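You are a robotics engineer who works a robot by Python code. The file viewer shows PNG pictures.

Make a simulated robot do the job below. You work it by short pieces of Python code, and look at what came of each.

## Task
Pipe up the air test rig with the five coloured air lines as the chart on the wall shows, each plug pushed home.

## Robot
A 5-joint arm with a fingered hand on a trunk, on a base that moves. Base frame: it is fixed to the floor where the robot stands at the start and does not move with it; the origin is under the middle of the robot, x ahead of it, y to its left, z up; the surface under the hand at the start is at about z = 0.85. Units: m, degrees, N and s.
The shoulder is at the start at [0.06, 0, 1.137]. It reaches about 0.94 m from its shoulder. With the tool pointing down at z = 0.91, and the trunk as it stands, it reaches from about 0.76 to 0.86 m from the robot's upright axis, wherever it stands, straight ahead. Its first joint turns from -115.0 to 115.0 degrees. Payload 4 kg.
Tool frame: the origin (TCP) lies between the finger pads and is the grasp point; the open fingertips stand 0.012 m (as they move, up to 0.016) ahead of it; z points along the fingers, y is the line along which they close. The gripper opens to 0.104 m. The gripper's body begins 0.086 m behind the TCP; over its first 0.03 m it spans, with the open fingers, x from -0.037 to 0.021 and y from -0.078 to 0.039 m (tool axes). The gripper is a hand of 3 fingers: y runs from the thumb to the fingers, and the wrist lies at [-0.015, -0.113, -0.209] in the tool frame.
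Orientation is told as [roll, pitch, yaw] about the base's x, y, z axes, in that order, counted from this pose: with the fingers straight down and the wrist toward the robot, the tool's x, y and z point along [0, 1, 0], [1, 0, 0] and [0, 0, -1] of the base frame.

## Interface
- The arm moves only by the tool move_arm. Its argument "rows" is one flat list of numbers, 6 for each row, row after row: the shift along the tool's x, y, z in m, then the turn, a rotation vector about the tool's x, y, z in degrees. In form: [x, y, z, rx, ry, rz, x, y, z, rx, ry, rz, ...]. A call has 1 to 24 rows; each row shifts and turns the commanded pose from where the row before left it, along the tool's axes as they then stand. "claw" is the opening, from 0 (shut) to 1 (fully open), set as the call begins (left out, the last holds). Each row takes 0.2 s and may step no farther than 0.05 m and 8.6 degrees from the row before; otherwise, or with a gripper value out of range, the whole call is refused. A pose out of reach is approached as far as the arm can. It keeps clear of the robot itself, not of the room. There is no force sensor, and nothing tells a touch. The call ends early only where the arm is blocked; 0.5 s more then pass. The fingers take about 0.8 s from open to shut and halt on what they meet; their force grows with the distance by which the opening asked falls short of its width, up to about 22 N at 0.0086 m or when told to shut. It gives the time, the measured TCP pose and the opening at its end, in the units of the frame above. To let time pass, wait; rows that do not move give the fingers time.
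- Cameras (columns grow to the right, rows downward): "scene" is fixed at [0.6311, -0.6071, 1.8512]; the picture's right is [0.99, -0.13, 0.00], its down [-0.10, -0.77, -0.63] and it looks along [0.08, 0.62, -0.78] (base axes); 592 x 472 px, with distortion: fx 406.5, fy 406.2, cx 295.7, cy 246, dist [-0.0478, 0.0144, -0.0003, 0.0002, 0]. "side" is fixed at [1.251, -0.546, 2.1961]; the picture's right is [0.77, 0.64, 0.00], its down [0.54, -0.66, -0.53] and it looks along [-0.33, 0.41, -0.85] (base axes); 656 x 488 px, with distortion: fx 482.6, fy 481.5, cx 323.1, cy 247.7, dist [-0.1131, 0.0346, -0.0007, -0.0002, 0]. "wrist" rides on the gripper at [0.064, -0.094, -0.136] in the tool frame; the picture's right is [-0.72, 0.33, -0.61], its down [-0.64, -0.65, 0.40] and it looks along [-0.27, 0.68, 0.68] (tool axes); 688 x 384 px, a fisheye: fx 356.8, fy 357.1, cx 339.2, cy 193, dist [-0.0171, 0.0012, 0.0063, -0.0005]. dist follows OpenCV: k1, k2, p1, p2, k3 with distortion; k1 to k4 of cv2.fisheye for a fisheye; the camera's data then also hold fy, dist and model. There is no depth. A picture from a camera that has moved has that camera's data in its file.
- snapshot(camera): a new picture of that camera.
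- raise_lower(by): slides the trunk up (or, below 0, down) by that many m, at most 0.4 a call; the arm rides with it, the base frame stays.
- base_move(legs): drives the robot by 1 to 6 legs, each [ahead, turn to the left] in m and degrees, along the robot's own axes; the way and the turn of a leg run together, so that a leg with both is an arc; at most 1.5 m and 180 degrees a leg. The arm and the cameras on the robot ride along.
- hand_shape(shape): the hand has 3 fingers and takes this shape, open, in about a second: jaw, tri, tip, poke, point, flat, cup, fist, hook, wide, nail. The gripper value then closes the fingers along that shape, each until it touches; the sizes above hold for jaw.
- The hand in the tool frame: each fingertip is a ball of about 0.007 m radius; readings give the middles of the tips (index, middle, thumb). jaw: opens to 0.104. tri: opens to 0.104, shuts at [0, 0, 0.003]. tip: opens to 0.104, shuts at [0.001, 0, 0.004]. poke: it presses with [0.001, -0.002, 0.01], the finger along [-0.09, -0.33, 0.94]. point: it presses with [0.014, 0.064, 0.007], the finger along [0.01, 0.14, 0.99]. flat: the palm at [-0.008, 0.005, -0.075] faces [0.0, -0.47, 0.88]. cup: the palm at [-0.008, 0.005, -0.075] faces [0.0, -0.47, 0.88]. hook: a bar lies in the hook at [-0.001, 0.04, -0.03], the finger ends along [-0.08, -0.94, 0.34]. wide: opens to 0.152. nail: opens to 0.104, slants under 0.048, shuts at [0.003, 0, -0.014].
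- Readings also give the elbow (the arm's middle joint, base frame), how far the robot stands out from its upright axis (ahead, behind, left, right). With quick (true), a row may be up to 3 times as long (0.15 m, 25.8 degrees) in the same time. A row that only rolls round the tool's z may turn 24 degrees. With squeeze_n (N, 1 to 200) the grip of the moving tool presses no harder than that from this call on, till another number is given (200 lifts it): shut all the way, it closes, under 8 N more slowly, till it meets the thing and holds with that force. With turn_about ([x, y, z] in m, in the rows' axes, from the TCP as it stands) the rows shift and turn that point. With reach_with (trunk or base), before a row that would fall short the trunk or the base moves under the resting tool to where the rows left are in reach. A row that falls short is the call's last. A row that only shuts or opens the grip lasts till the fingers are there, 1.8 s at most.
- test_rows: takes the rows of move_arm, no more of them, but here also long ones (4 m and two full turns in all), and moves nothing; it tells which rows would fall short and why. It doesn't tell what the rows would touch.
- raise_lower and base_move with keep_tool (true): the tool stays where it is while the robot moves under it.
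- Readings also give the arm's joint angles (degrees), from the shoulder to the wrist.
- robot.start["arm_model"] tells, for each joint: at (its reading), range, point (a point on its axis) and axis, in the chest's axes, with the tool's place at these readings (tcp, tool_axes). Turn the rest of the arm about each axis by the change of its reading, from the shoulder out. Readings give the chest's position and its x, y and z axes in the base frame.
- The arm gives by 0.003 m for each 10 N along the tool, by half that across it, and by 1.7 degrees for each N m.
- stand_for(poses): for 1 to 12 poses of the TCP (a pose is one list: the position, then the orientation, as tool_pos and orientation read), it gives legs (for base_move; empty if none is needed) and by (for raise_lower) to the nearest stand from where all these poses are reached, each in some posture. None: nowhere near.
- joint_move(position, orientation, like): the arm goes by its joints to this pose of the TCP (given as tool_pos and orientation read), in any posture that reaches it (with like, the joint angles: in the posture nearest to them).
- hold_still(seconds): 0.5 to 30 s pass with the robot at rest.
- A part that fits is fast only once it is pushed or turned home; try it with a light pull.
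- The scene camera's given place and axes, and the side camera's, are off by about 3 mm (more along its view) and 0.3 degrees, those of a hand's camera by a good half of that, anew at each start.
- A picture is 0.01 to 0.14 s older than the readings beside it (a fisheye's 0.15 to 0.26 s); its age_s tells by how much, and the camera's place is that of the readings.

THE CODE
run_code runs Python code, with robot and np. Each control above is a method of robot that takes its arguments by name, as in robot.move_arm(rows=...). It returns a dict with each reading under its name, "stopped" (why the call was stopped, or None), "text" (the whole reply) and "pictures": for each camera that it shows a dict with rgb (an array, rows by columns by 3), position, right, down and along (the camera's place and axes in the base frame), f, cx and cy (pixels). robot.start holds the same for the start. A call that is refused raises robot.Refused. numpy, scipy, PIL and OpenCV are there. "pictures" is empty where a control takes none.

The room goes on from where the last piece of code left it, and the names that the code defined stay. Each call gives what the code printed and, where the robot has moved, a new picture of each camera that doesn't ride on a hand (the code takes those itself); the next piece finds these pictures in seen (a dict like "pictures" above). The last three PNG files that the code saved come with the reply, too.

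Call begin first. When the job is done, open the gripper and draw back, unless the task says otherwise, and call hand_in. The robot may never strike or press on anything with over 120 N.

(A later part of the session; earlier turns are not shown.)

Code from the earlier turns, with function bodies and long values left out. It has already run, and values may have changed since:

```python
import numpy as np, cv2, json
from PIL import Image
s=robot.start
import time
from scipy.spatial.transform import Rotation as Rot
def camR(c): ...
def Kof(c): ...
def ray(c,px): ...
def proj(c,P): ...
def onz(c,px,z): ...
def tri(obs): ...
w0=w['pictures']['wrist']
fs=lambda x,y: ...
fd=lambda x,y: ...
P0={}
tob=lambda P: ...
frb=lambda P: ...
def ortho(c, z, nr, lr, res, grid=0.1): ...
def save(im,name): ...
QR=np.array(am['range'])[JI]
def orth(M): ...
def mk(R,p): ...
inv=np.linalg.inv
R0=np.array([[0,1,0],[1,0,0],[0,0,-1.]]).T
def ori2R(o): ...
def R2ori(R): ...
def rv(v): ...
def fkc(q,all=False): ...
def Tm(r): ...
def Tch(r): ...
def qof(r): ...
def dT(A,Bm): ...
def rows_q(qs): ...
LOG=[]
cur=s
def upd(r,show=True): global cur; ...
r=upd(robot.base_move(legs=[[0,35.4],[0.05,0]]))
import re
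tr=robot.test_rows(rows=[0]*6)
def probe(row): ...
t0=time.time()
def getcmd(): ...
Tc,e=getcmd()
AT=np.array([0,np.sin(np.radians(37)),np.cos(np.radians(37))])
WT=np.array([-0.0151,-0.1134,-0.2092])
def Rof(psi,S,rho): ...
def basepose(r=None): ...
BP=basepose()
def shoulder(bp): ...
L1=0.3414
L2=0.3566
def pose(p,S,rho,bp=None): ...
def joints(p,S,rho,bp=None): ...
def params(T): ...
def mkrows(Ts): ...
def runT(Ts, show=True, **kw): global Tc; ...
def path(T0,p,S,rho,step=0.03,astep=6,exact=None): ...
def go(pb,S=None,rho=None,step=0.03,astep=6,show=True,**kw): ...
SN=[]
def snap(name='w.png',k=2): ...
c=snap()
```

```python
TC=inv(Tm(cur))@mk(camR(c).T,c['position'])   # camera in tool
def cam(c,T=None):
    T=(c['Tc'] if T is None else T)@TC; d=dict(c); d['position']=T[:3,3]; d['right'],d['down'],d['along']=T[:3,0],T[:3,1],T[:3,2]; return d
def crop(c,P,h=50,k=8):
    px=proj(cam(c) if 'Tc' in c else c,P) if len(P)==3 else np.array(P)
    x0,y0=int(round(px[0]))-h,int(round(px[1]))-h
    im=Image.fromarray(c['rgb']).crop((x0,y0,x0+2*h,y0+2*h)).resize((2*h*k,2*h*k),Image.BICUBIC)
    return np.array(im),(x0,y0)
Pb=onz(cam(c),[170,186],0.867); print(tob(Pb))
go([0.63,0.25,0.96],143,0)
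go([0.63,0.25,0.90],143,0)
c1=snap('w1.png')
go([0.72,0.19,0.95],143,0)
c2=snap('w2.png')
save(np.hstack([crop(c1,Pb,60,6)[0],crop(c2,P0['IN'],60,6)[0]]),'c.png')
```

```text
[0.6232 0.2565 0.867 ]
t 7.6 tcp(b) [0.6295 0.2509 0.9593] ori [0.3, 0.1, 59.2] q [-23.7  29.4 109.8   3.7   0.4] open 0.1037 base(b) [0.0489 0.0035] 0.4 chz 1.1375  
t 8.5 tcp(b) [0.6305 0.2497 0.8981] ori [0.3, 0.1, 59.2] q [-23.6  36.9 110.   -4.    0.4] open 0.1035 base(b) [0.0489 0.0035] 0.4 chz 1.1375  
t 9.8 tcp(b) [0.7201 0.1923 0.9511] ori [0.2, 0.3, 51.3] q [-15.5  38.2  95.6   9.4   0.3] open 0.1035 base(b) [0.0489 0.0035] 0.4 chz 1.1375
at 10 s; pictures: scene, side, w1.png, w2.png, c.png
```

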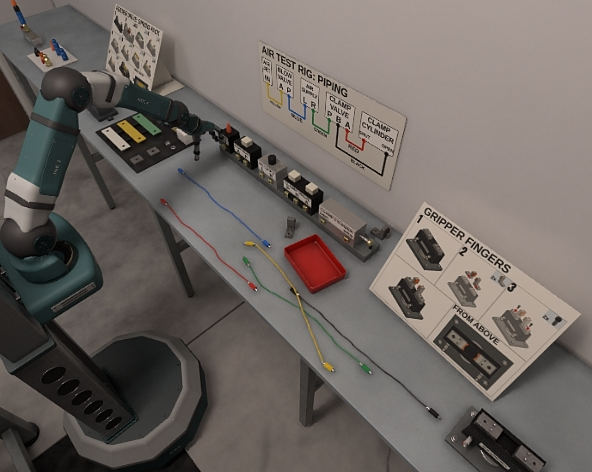

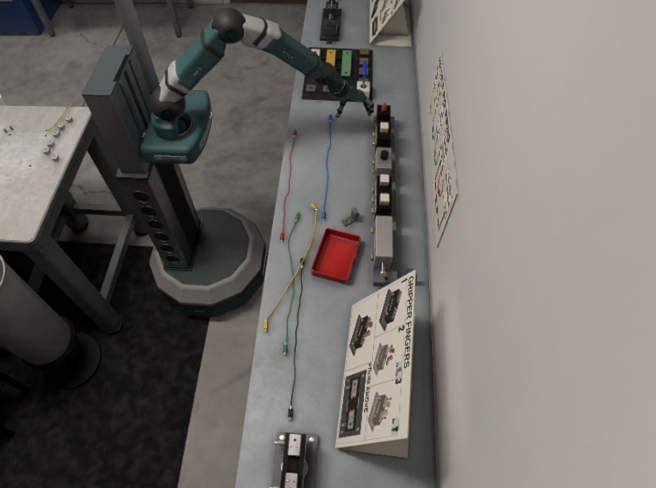

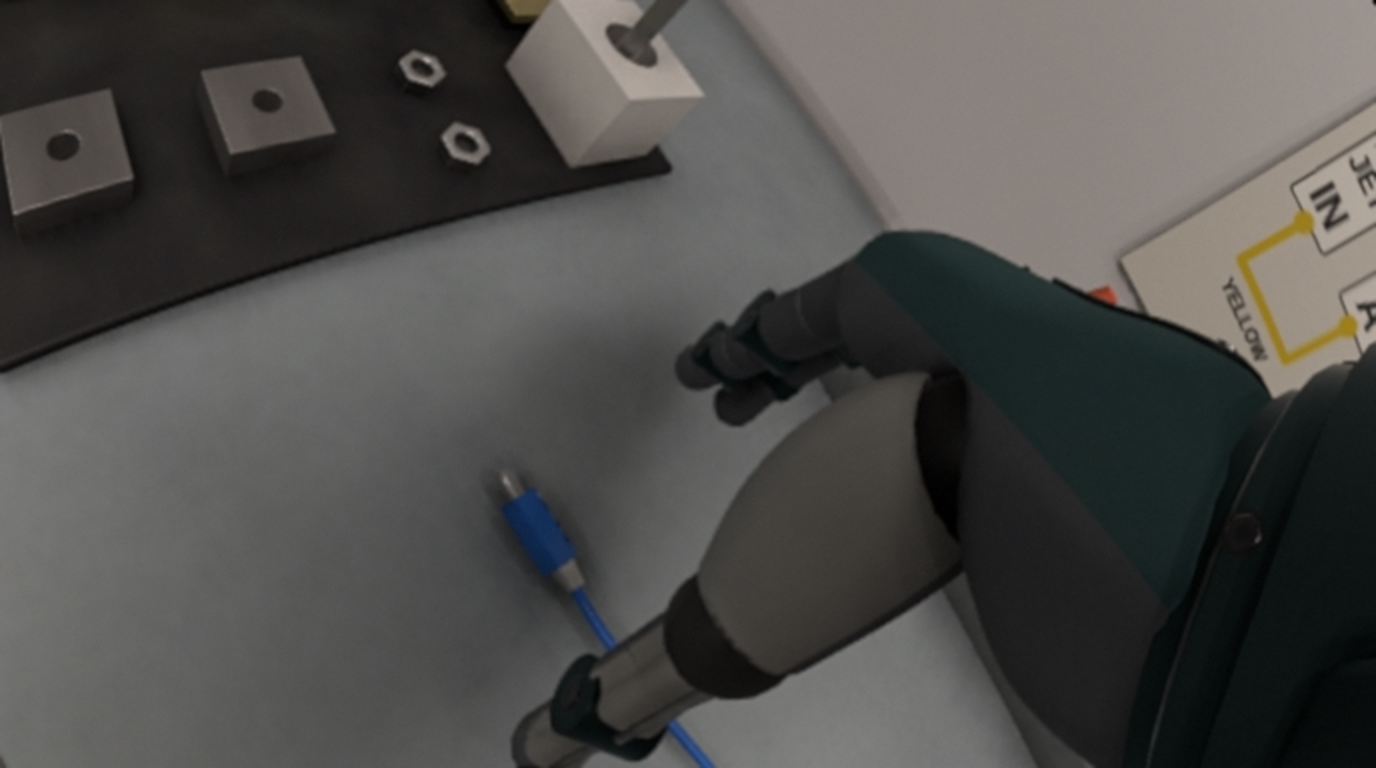

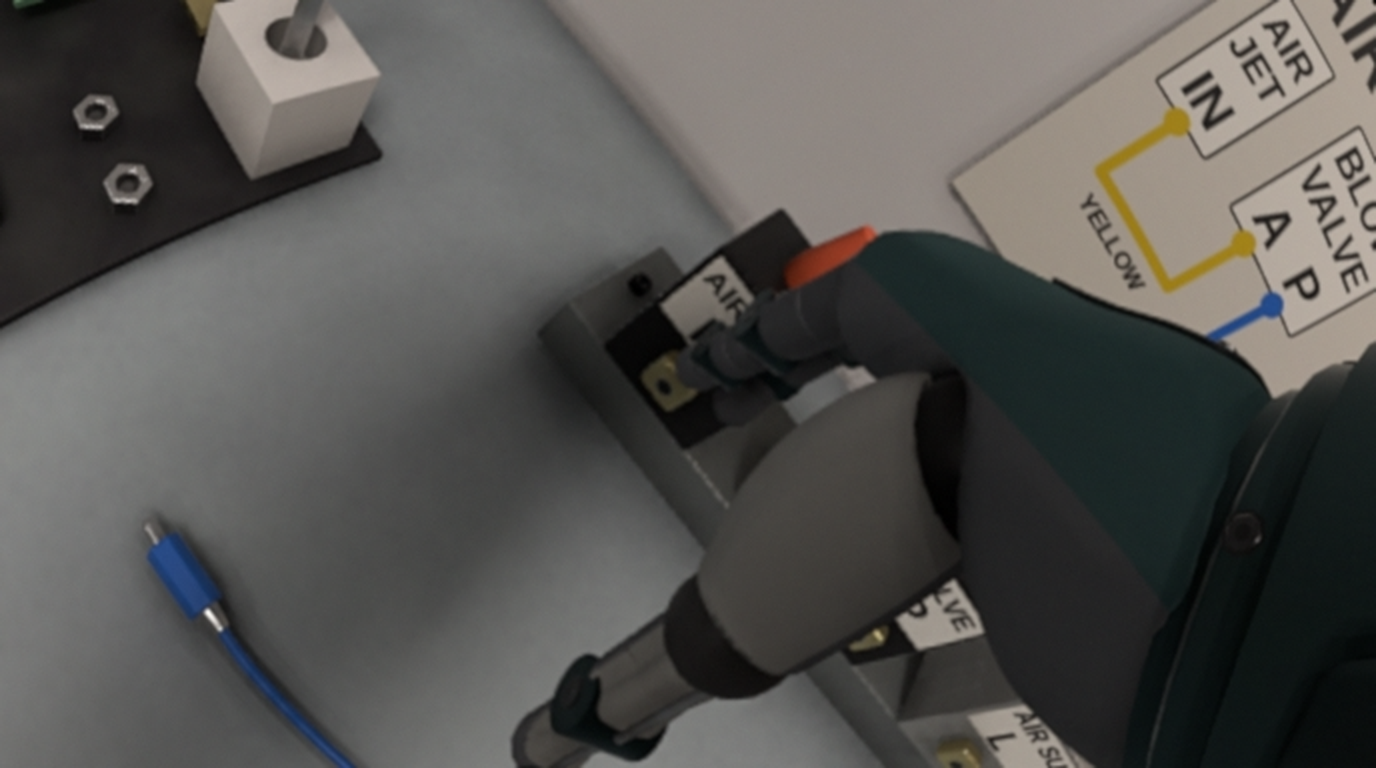

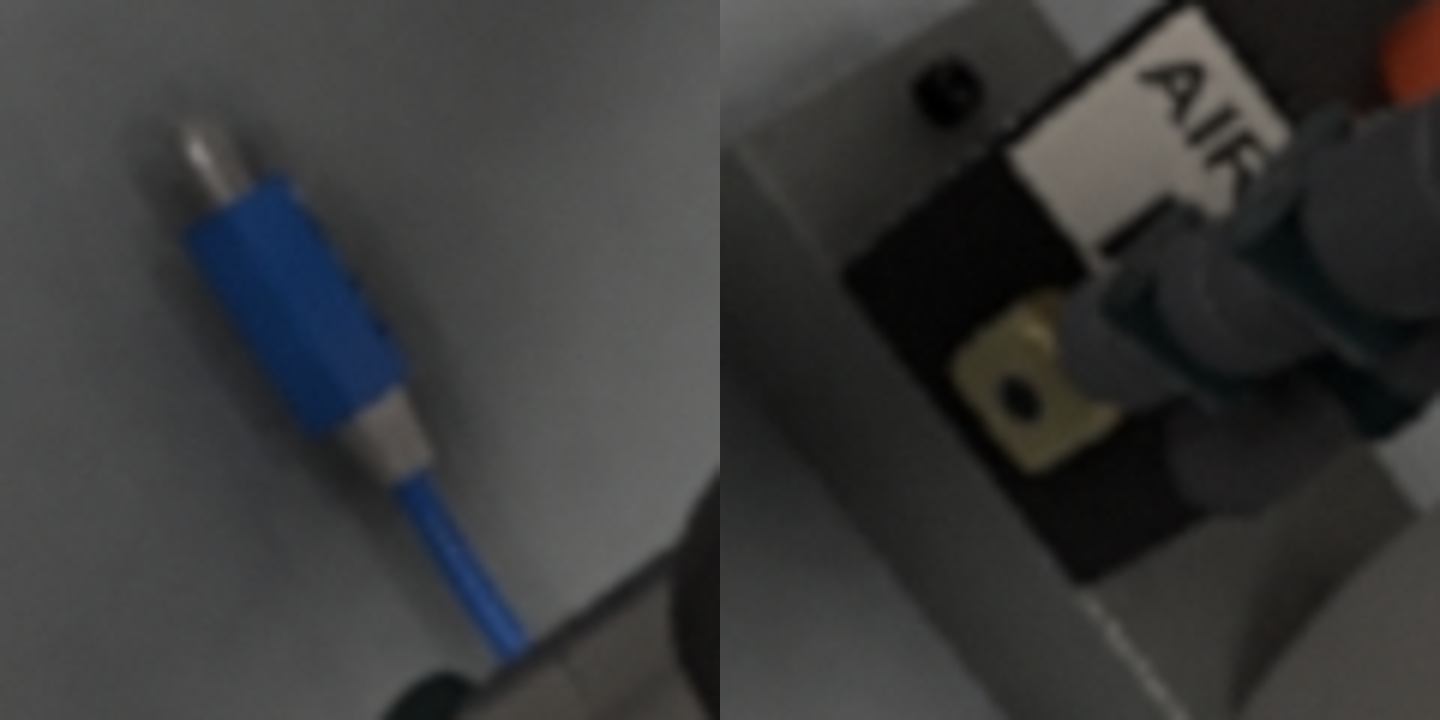

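```python
go([0.62,0.10,1.0],143,0)
def grip(w,n=4,**kw):
    r=robot.move_arm(rows=[0]*6*n,claw=float(np.clip(w/0.104,0,1)),**kw); upd(r,False); print('open',r['opening'],r['fingertips']); return r
def toolpx(P):
    c=dict(w0); c['position']=TC[:3,3]; c['right'],c['down'],c['along']=TC[:3,0],TC[:3,1],TC[:3,2]; return proj(c,P)
ims=[]
for sh in ('jaw','tri','nail'):
    if sh!='jaw': upd(robot.hand_shape(shape=sh),False)
    grip(0.012); c=snap(None)
    im=np.array(Image.fromarray(c['rgb']).crop((240,150,480,384)).resize((720,702),Image.BICUBIC))
    for x in np.arange(-0.03,0.031,0.01):
        p=(toolpx([x,0,0.004])-[240,150]+.5)*3-.5; cv2.circle(im,(int(p[0]),int(p[1])),3,(255,0,0) if x>0.001 else (0,255,0),-1)
    ims.append(im)
save(np.hstack(ims),'c.png')
upd(robot.hand_shape(shape='jaw'))
print(dT(Tc,getcmd()[0]))
```

```text
t 11.3 tcp(b) [0.6211 0.0979 1.0029] ori [0.2, -0.2, 44.5] q [ -8.7  16.9 121.    4.7   0.3] open 0.1035 base(b) [0.0489 0.0035] 0.4 chz 1.1375  
open 0.0113 [[0.0059, 0.0131, 0.0044], [-0.0111, 0.0133, 0.0035], [0.0002, -0.0132, 0.0031]]
open 0.0103 [[0.0077, 0.0132, 0.0032], [-0.0089, 0.0128, 0.0038], [-0.0002, -0.0141, 0.0028]]
open 0.0122 [[0.0031, 0.0131, -0.0136], [-0.0092, -0.0041, -0.0468], [0.0025, -0.0147, -0.0149]]
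t 21.6 tcp(b) [0.6211 0.0979 1.0028] ori [0.2, -0.1, 44.5] q [ -8.6  17.  120.9   4.8   0.2] open 0.0959 base(b) [0.0489 0.0035] 0.4 chz 1.1375  
[0.0006 0.0012 0.0004 0.0327 0.0508 0.04  ]
at 22 s; pictures: scene, side
```

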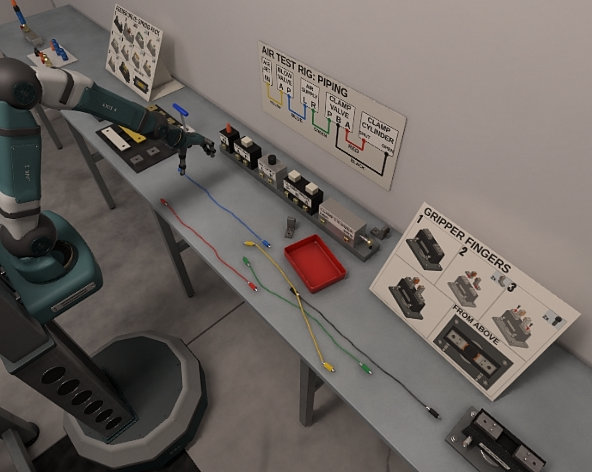

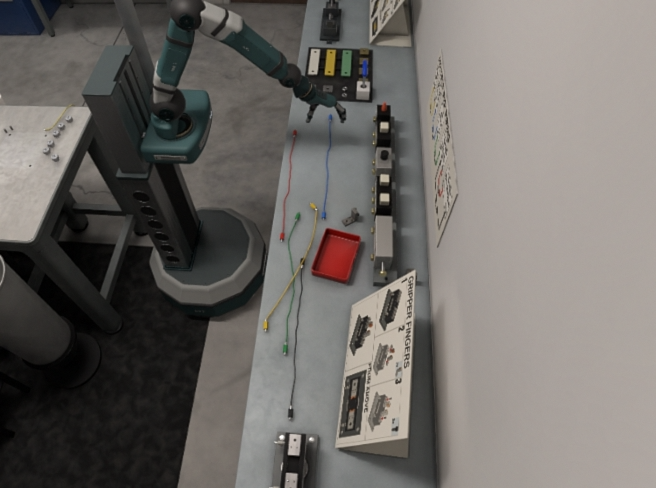

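View /workdir/runs/start0/c.png

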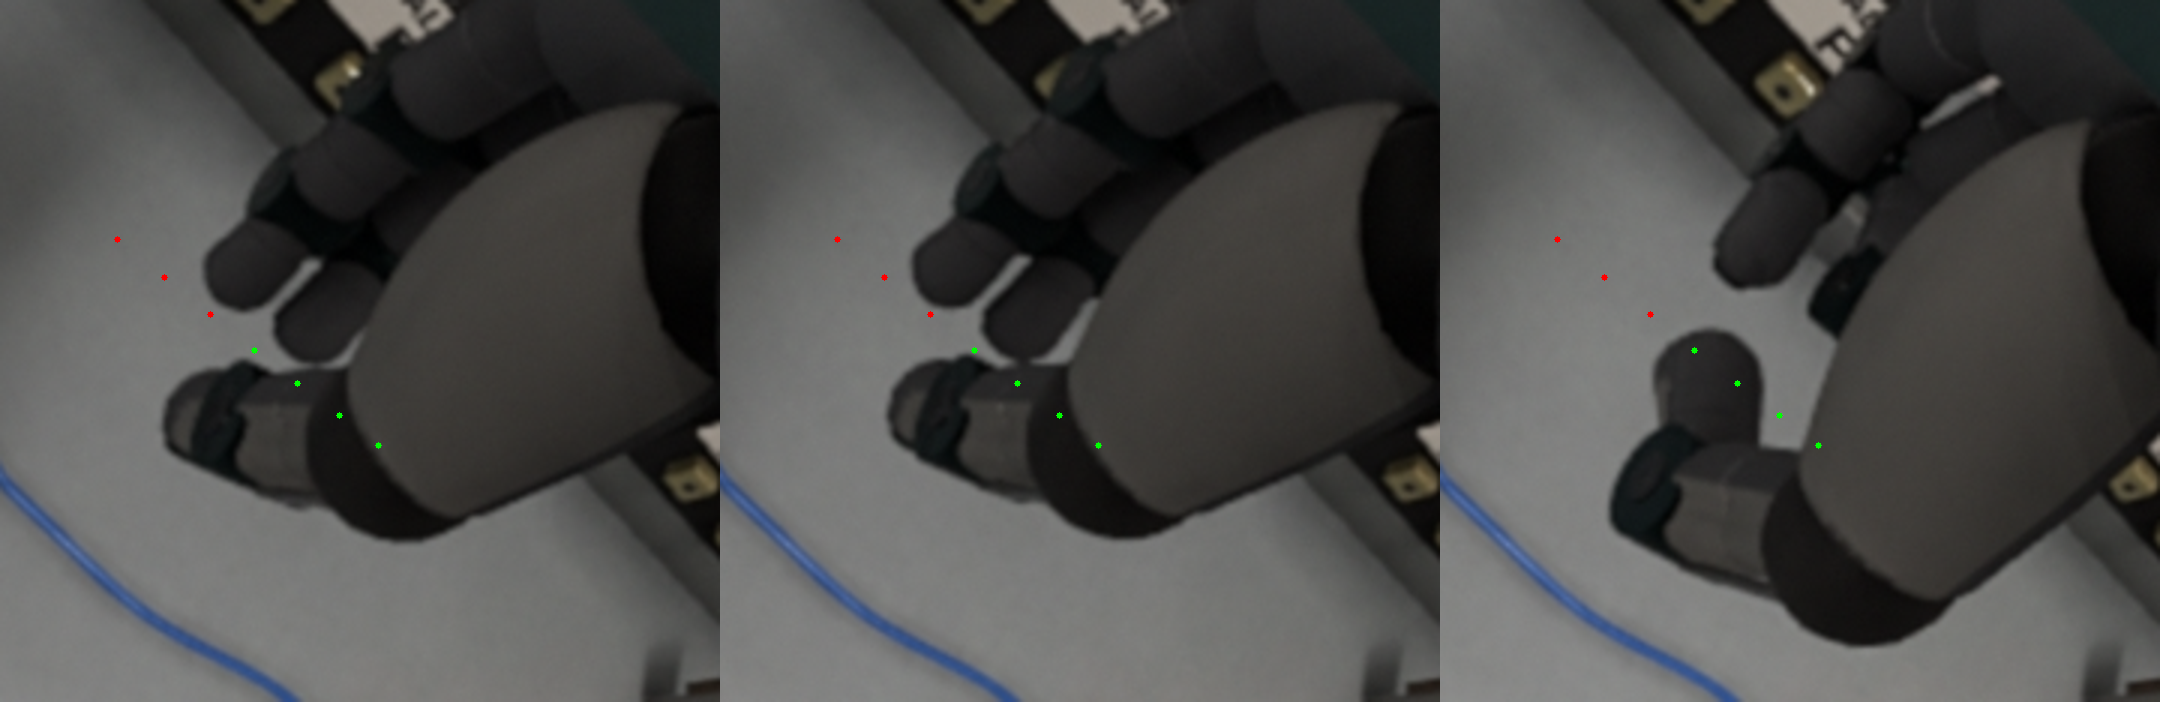

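```python
Tc=getcmd()[0]
grip(0.02)
go([0.62,0.05,1.05],143,0)
upd(robot.base_move(legs=[[0.05,0]])); BP=basepose(); Tc=getcmd()[0]
SV=[]
for l in (0.16,0.04,-0.08,-0.20,-0.32,-0.44):
    go([0.72,l,0.985],135,0,show=False); c=snap(None); SV.append(c); print(l,dT(Tc,Tm(cur)))
save(np.vstack([np.hstack([SV[i]['rgb'],SV[i+1]['rgb']]) for i in (0,2,4)]),'c.png')
Image.fromarray(SV[4]['rgb']).resize((1376,768),Image.LANCZOS).save('w1.png')
Image.fromarray(SV[5]['rgb']).resize((1376,768),Image.LANCZOS).save('w2.png')
```

```text
open 0.0189 [[0.0059, 0.016, 0.0036], [-0.0106, 0.0169, 0.0037], [0.0001, -0.0165, 0.0028]]
t 27.8 tcp(b) [0.6181 0.0496 1.0504] ori [0.2, -0.1, 38.9] q [ -3.2  10.3 120.4  12.    0.3] open 0.0198 base(b) [0.0489 0.0035] 0.4 chz 1.1375  
t 29.0 tcp(b) [0.668  0.05   1.0495] ori [0.2, 0.2, 38.8] q [ -3.2  10.3 120.4  12.    0.2] open 0.0198 base(b) [0.1001 0.0024] 0.4 chz 1.1372  
0.16 [-0.0001  0.      0.0004  0.0996 -0.0432 -0.407 ]
0.04 [-0.0009 -0.0022  0.0012  0.2     0.0928  0.052 ]
-0.08 [ 0.0026  0.0001  0.0014  0.1001  0.1205 -0.1467]
-0.2 [-0.0002 -0.0005  0.0031  0.1999 -0.1903 -0.0706]
-0.32 [ 0.0027  0.0004  0.0005  0.1999 -0.0849 -0.1092]
-0.44 [ 0.0026 -0.0004  0.0007  0.1    -0.106   0.0428]
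at 39 s; pictures: scene, side, c.png, w1.png, w2.png
```

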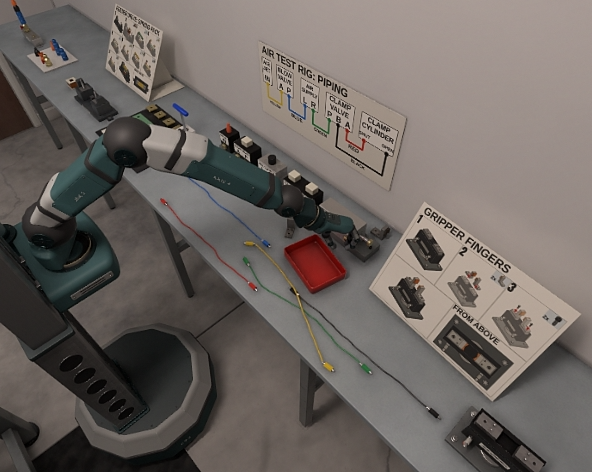

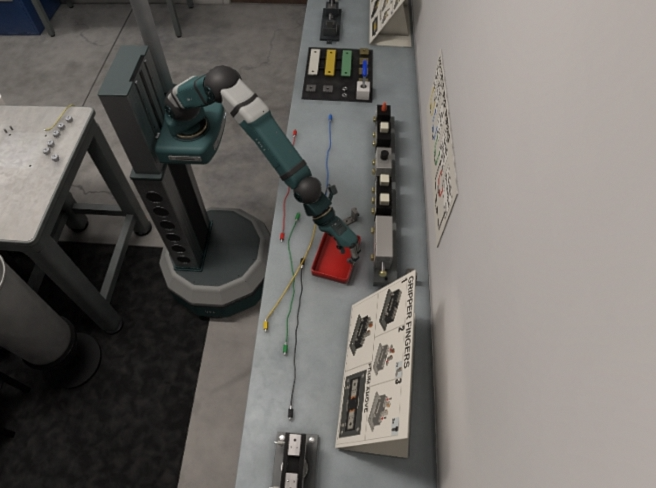

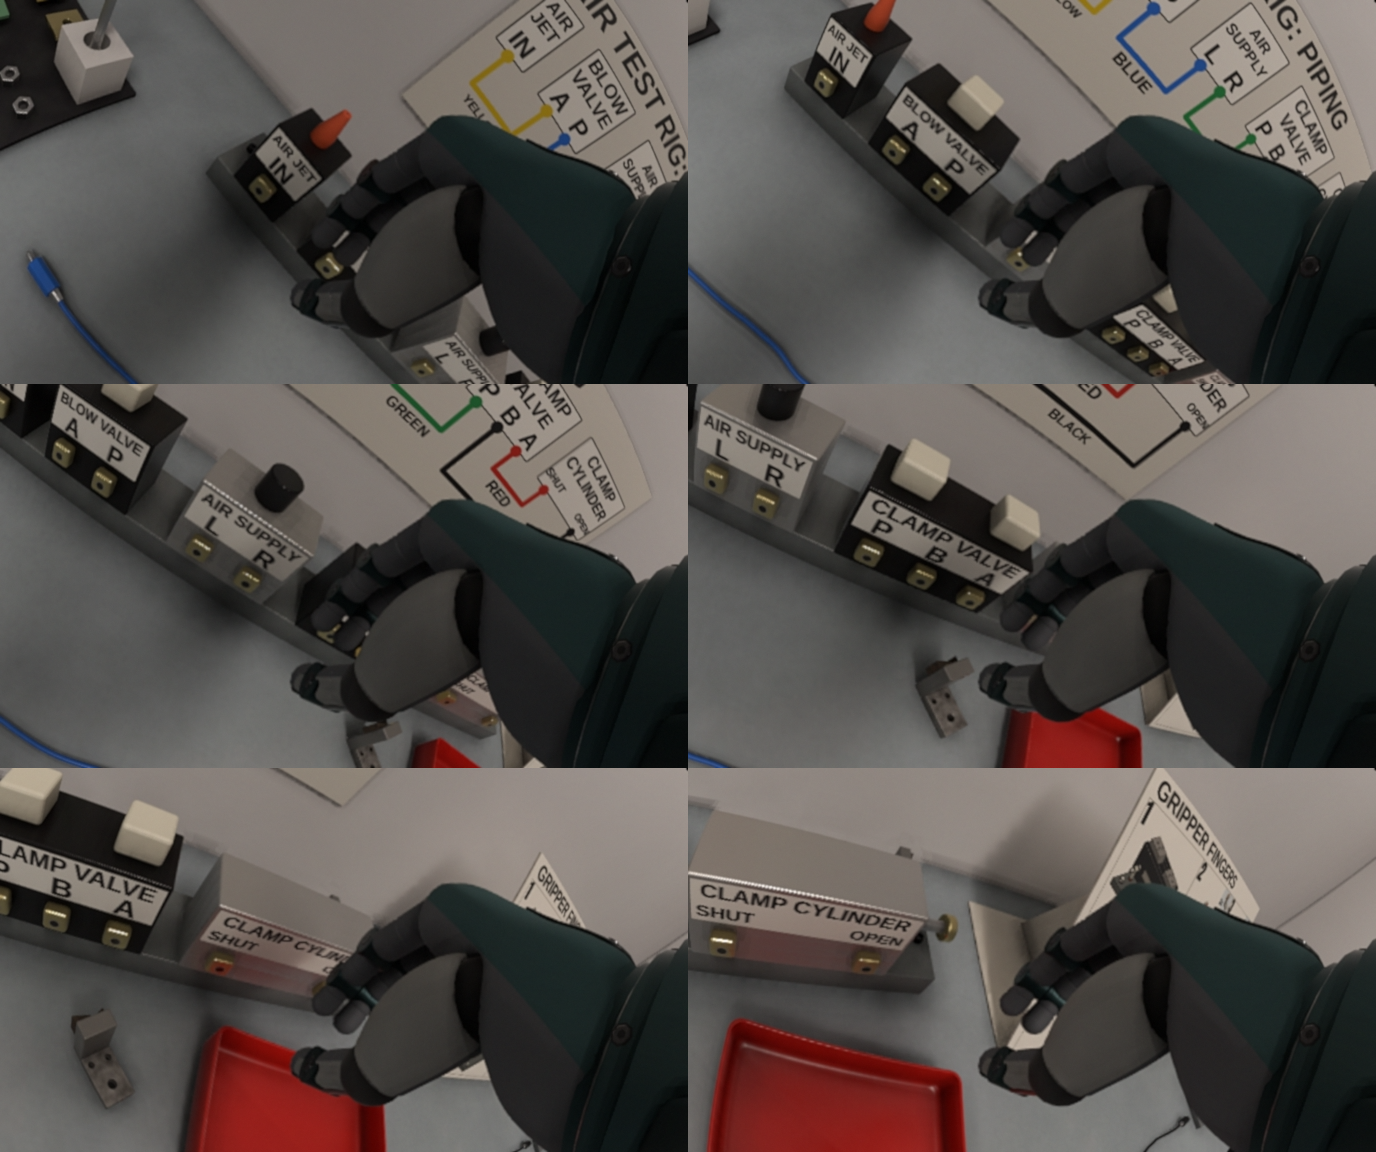

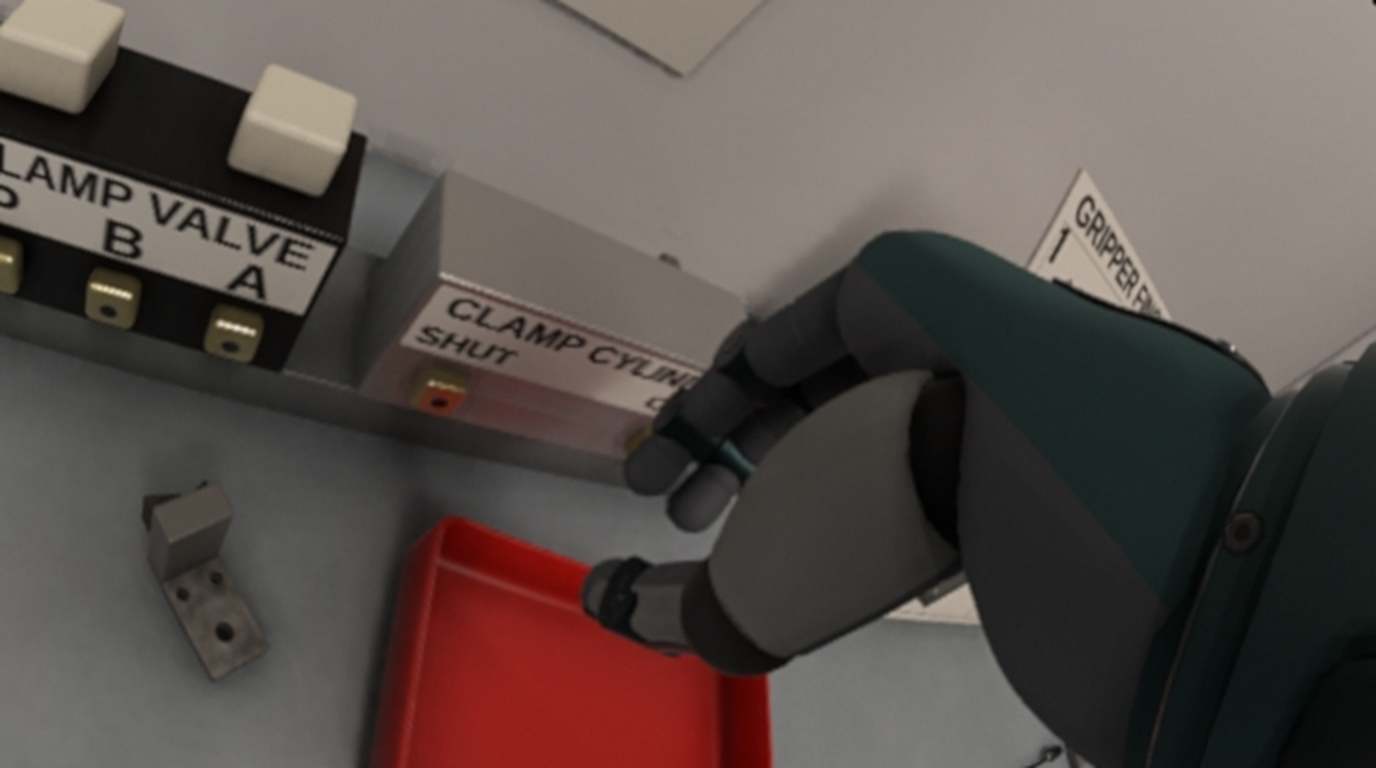

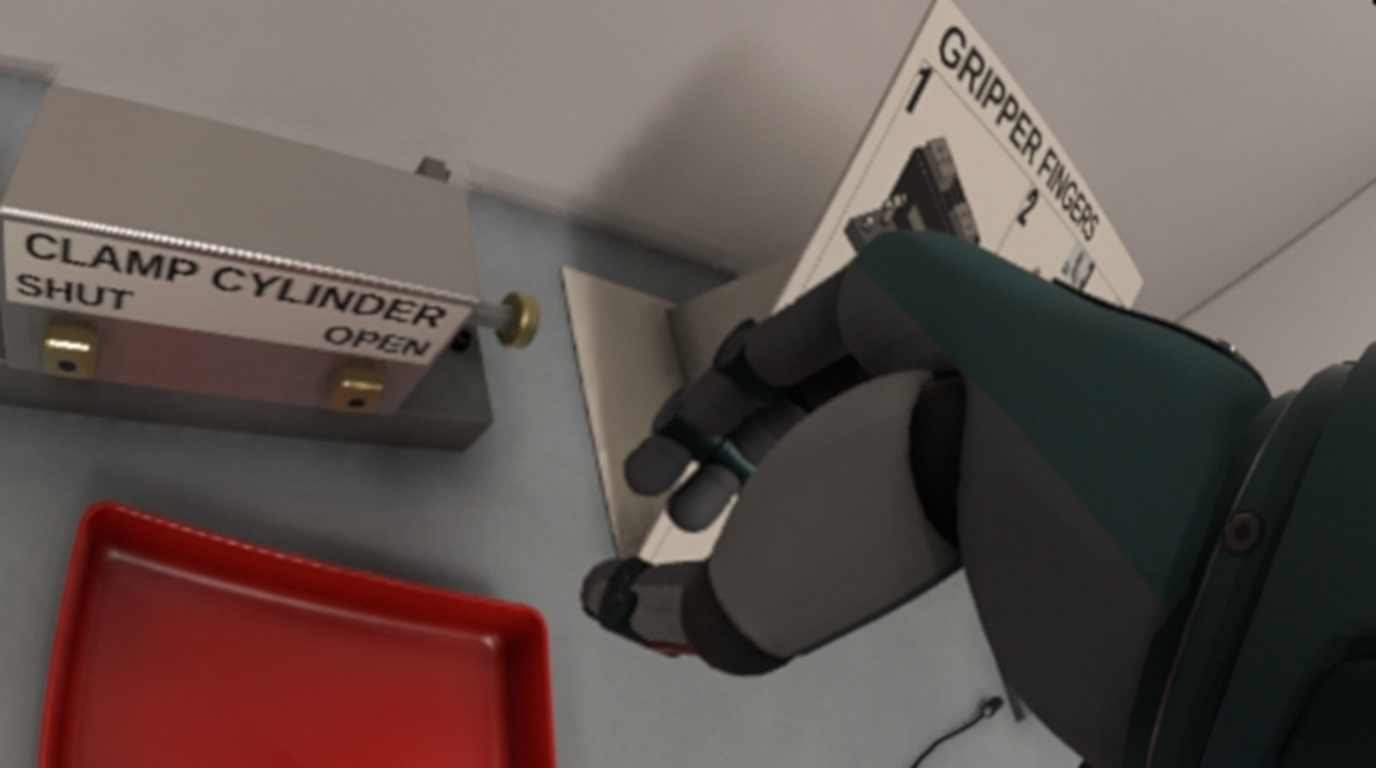

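```python
def rho_for(pb,xang,S=180):
    # roll that turns tool x to bench angle xang (deg from +n toward +l)
    rho=90
    for i in range(10):
        T,psi=pose(frb(pb),S,rho); x=tob(T[:3,0]); e=(np.degrees(np.arctan2(x[1],x[0]))-xang+180)%360-180; rho+=e
    return rho
go([0.68,-0.33,1.03],150,0,show=False); SV.append(snap(None))
TV=[]
for l,z in ((-0.36,0.985),(-0.27,0.985),(-0.17,0.975),(-0.07,0.965),(0.03,0.95),(0.12,0.95),(0.21,0.95)):
    p=[0.755,l,z]; print(joints(frb(p),180,rho_for(p,0)))
    if not TV: go([0.72,l,1.02],180,rho_for(p,0),show=False)
    go(p,180,rho_for(p,0),show=False); c=snap(None); TV.append(c); print(l,dT(Tc,Tm(cur)))
save(np.vstack([np.hstack([TV[i]['rgb'],TV[i+1]['rgb']]) for i in (0,2,4)]),'c.png')
Image.fromarray(TV[6]['rgb']).resize((1376,768),Image.LANCZOS).save('w1.png')
```

```text
(None, np.float64(0.7082437010040792))
Traceback (most recent call last):
  File "code11", line 13, in <module>
    go(p,180,rho_for(p,0),show=False); c=snap(None); TV.append(c); print(l,dT(Tc,Tm(cur)))
    ~~^^^^^^^^^^^^^^^^^^^^^^^^^^^^^^^
  File "code7", line 60, in go
    return runT(path(Tc,frb(pb),S0 if S is None else S,r0 if rho is None else rho,step,astep),show=show,**kw)
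                ~~~~^^^^^^^^^^^^^^^^^^^^^^^^^^^^^^^^^^^^^^^^^^^^^^^^^^^^^^^^^^^^^^^^^^^^^^^^^
  File "code7", line 54, in path
    assert q is not None and D<0.696,('reach',D)
           ^^^^^^^^^^^^^^^^^^^^^^^^^
AssertionError: ('reach', np.float64(0.7082437010040792))
at 44 s; pictures: scene, side
```

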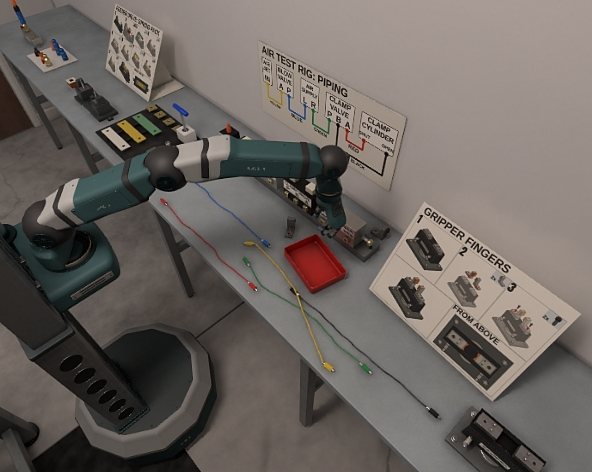

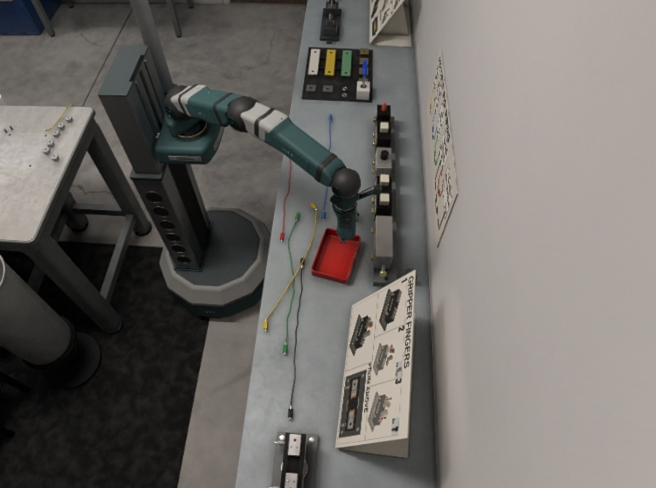

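```python
TV=[snap(None)]
for l,z in ((-0.27,0.985),(-0.17,0.975),(-0.07,0.965),(0.03,0.95),(0.12,0.95),(0.21,0.95)):
    p=[0.755,l,z]
    go(p,180,rho_for(p,0),show=False); c=snap(None); TV.append(c); print(l,dT(Tc,Tm(cur)),qof(cur))
save(np.vstack([np.hstack([TV[i]['rgb'],TV[i+1]['rgb']]) for i in (0,2,4)]),'c.png')
Image.fromarray(TV[6]['rgb']).resize((1376,768),Image.LANCZOS).save('w1.png')
```

```text
-0.27 [ 0.0006 -0.003   0.0023  0.2008 -0.219   0.2386] [28.3 56.2 51.6 72.3 62.3]
-0.17 [-0.0016 -0.0008  0.0004  0.001   0.0009  0.3993] [20.2 47.8 68.8 63.5 70.5]
-0.07 [ 0.001  -0.0005  0.0005  0.0008 -0.0593  0.3195] [11.  44.3 76.9 58.8 79.6]
0.03 [-0.0004 -0.0021  0.0005  0.0008 -0.0593  0.3195] [ 1.1 43.8 80.3 56.  89.6]
0.12 [-0.0007 -0.0012  0.0011  0.0011 -0.1593  0.3195] [-7.9 44.7 78.8 56.7 98.6]
0.21 [-0.0035 -0.0003  0.0011  0.0008 -0.0593  0.3195] [-16.4  47.7  73.3  59.1 107.1]
at 52 s; pictures: scene, side, c.png, w1.png
```

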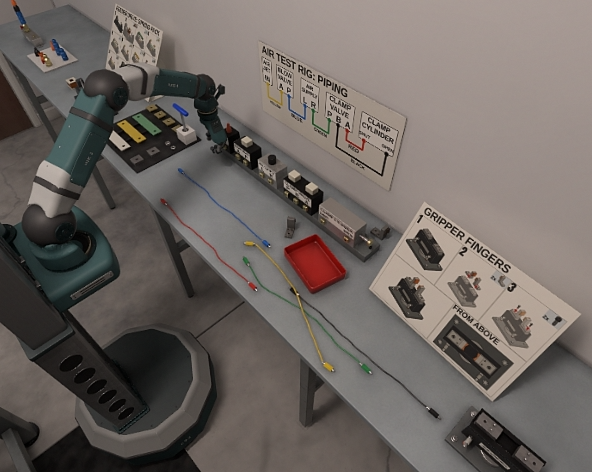

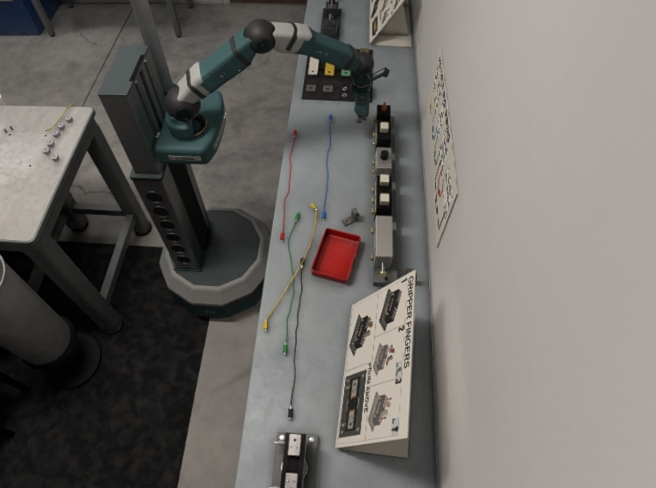

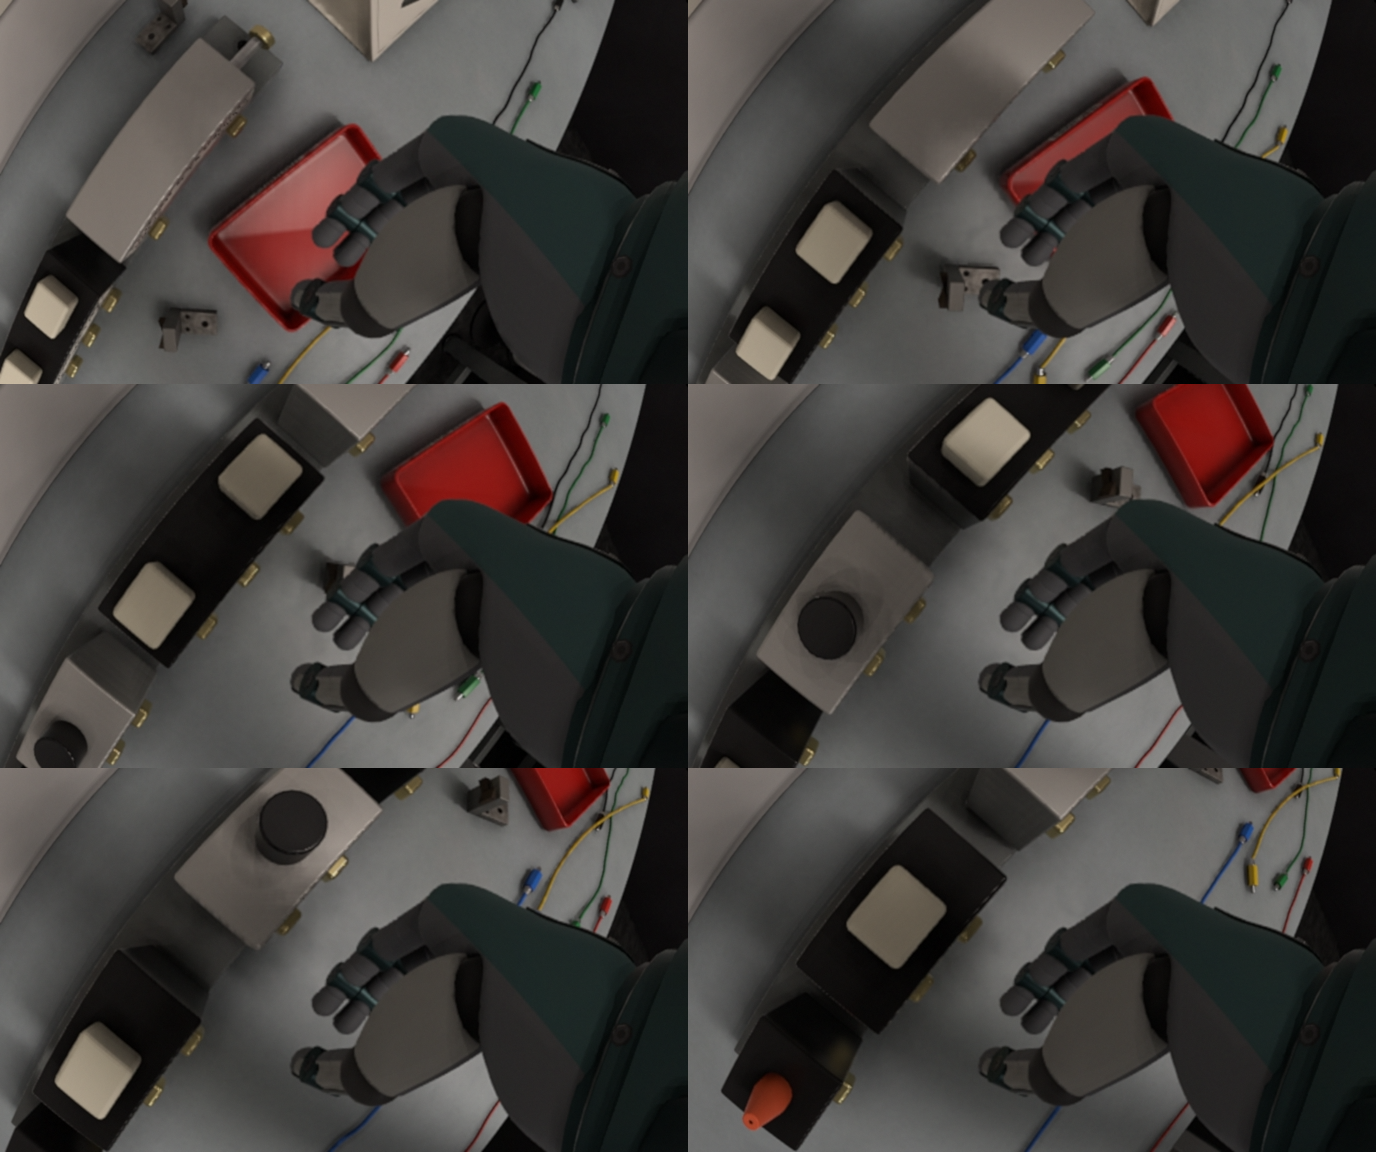

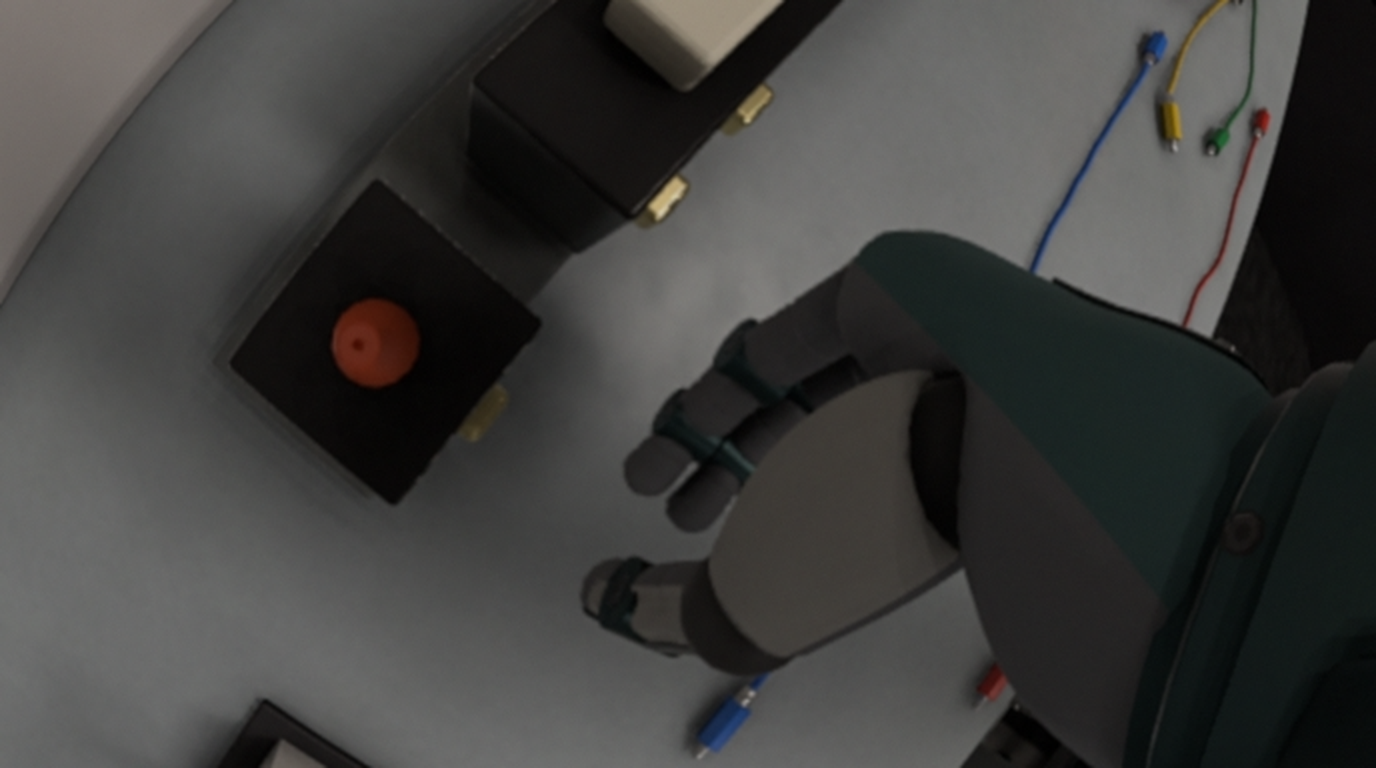

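```python
def tile(i,x,y): return (cam(TV[i]),np.array([x-688*(i%2),y-384*(i//2)],float))
h2=lambda x,y:np.array([(x+.5)/2-.5,(y+.5)/2-.5])
t6=lambda x,y:(cam(TV[6]),h2(x,y))
cs={'jetFL':[t6(395,503),tile(5,796,1149)],'jetBL':[t6(230,364),tile(5,721,1090)],
'blowFL':[t6(633,217),tile(5,880,1033),tile(4,110,1148)],'blowBL':[t6(473,80),tile(5,797,965),tile(4,34,1090)],'blowFR':[tile(5,1006,876),tile(4,201,1021)],'blowBR':[tile(5,929,808),tile(4,121,951)],
'supBL':[tile(4,175,877),tile(3,756,652)],'supFL':[tile(4,257,948),tile(3,832,713)],'supFR':[tile(4,382,811),tile(3,933,578)],
'cvBL':[tile(3,910,458),tile(2,99,607)],'cvFL':[tile(3,980,521),tile(2,169,667)],'cvFR':[tile(2,324,478),tile(1,902,229)],'cvBR':[tile(2,260,418),tile(1,835,170)],
'cylFL':[tile(2,359,440),tile(1,937,183),tile(0,119,260)],'cylBL':[tile(1,870,125),tile(0,67,214)],'cylFR':[tile(1,1094,12),tile(0,253,85)]}
for k,o in cs.items():
    P,e=tri(o); print(k,tob(P),e)
print(tob(onz(*t6(541,323),0.96)))
sv=lambda i,x,y:(cam(SV[i]),np.array([x-688*(i%2),y-384*(i//2)],float))
hs={'IN':[sv(0,260,189),sv(1,824,84)],'bA':[sv(0,328,268),sv(1,894,152),sv(2,61,455)],'bP':[sv(1,935,189),sv(2,101,484)],'L':[sv(1,1018,260),sv(2,199,551),sv(3,714,481)],'R':[sv(2,246,582),sv(3,764,505)],
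'cP':[sv(3,868,557),sv(1,1112,336)],'cB':[sv(3,920,580),(cam(SV[4]),h2(107,310))],'cA':[sv(3,969,601),(cam(SV[4]),h2(231,345))],'SHUT':[(cam(SV[4]),h2(440,402)),(cam(SV[5]),h2(67,366))]}
for k,o in hs.items():
    P,e=tri(o); print(k,tob(P),e)
def face(c,n0,lr,zr,res):
    c=cam(c) if 'Tc' in c else c
    l=np.arange(lr[1],lr[0],-res); z=np.arange(zr[1],zr[0],-res); ll,zz=np.meshgrid(l,z)
    px=proj(c,frb(np.c_[np.full(ll.size,n0),ll.ravel(),zz.ravel()])).astype(np.float32).reshape(ll.shape+(2,))
    return cv2.remap(np.ascontiguousarray(c['rgb']),px[...,0],px[...,1],cv2.INTER_CUBIC)
save(np.vstack([face(c,0.808,(-0.45,0.27),(0.88,0.98),0.0005) for c in SV]),'c.png')
```

```text
jetFL [0.8084 0.243  0.9568] [2.5, 2.1]
jetBL [0.8574 0.2437 0.9575] [1.7, 1.5]
blowFL [0.8076 0.1587 0.9505] [5.0, 5.6, 3.8]
blowBL [0.8586 0.1603 0.9514] [4.5, 5.5, 3.0]
blowFR [0.8078 0.0653 0.9454] [2.1, 2.1]
blowBR [0.8595 0.0656 0.9441] [1.9, 1.9]
supBL [0.8578 0.0219 0.9556] [0.0, 0.0]
supFL [0.8074 0.0212 0.9544] [2.8, 2.4]
supFR [ 0.8082 -0.0701  0.9559] [0.8, 0.8]
cvBL [ 0.8573 -0.1063  0.9552] [3.0, 2.8]
cvFL [ 0.8088 -0.1062  0.955 ] [0.8, 0.8]
cvFR [ 0.8081 -0.2416  0.9421] [2.9, 2.9]
cvBR [ 0.86   -0.242   0.9434] [2.2, 2.2]
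cylFL [ 0.8099 -0.2721  0.9519] [3.5, 6.6, 2.7]
cylBL [ 0.8559 -0.2749  0.9636] [0.5, 0.4]
cylFR [ 0.8094 -0.4149  0.9647] [0.5, 0.5]
[0.81   0.1915 0.96  ]
IN [0.8069 0.2201 0.8961] [0.2, 0.2]
bA [0.8053 0.1333 0.8976] [1.1, 0.8, 1.4]
bP [0.8074 0.0891 0.8954] [0.8, 0.9]
L [ 0.8023 -0.0033  0.9025] [3.0, 5.3, 2.3]
R [ 0.7945 -0.0484  0.9119] [1.4, 1.6]
cP [ 0.8051 -0.1327  0.8998] [1.4, 1.0]
cB [ 0.7979 -0.175   0.9044] [2.7, 3.2]
cA [ 0.8    -0.2202  0.9023] [2.4, 2.9]
SHUT [ 0.7932 -0.2977  0.9072] [1.7, 2.0]
at 52 s; pictures: c.png
```

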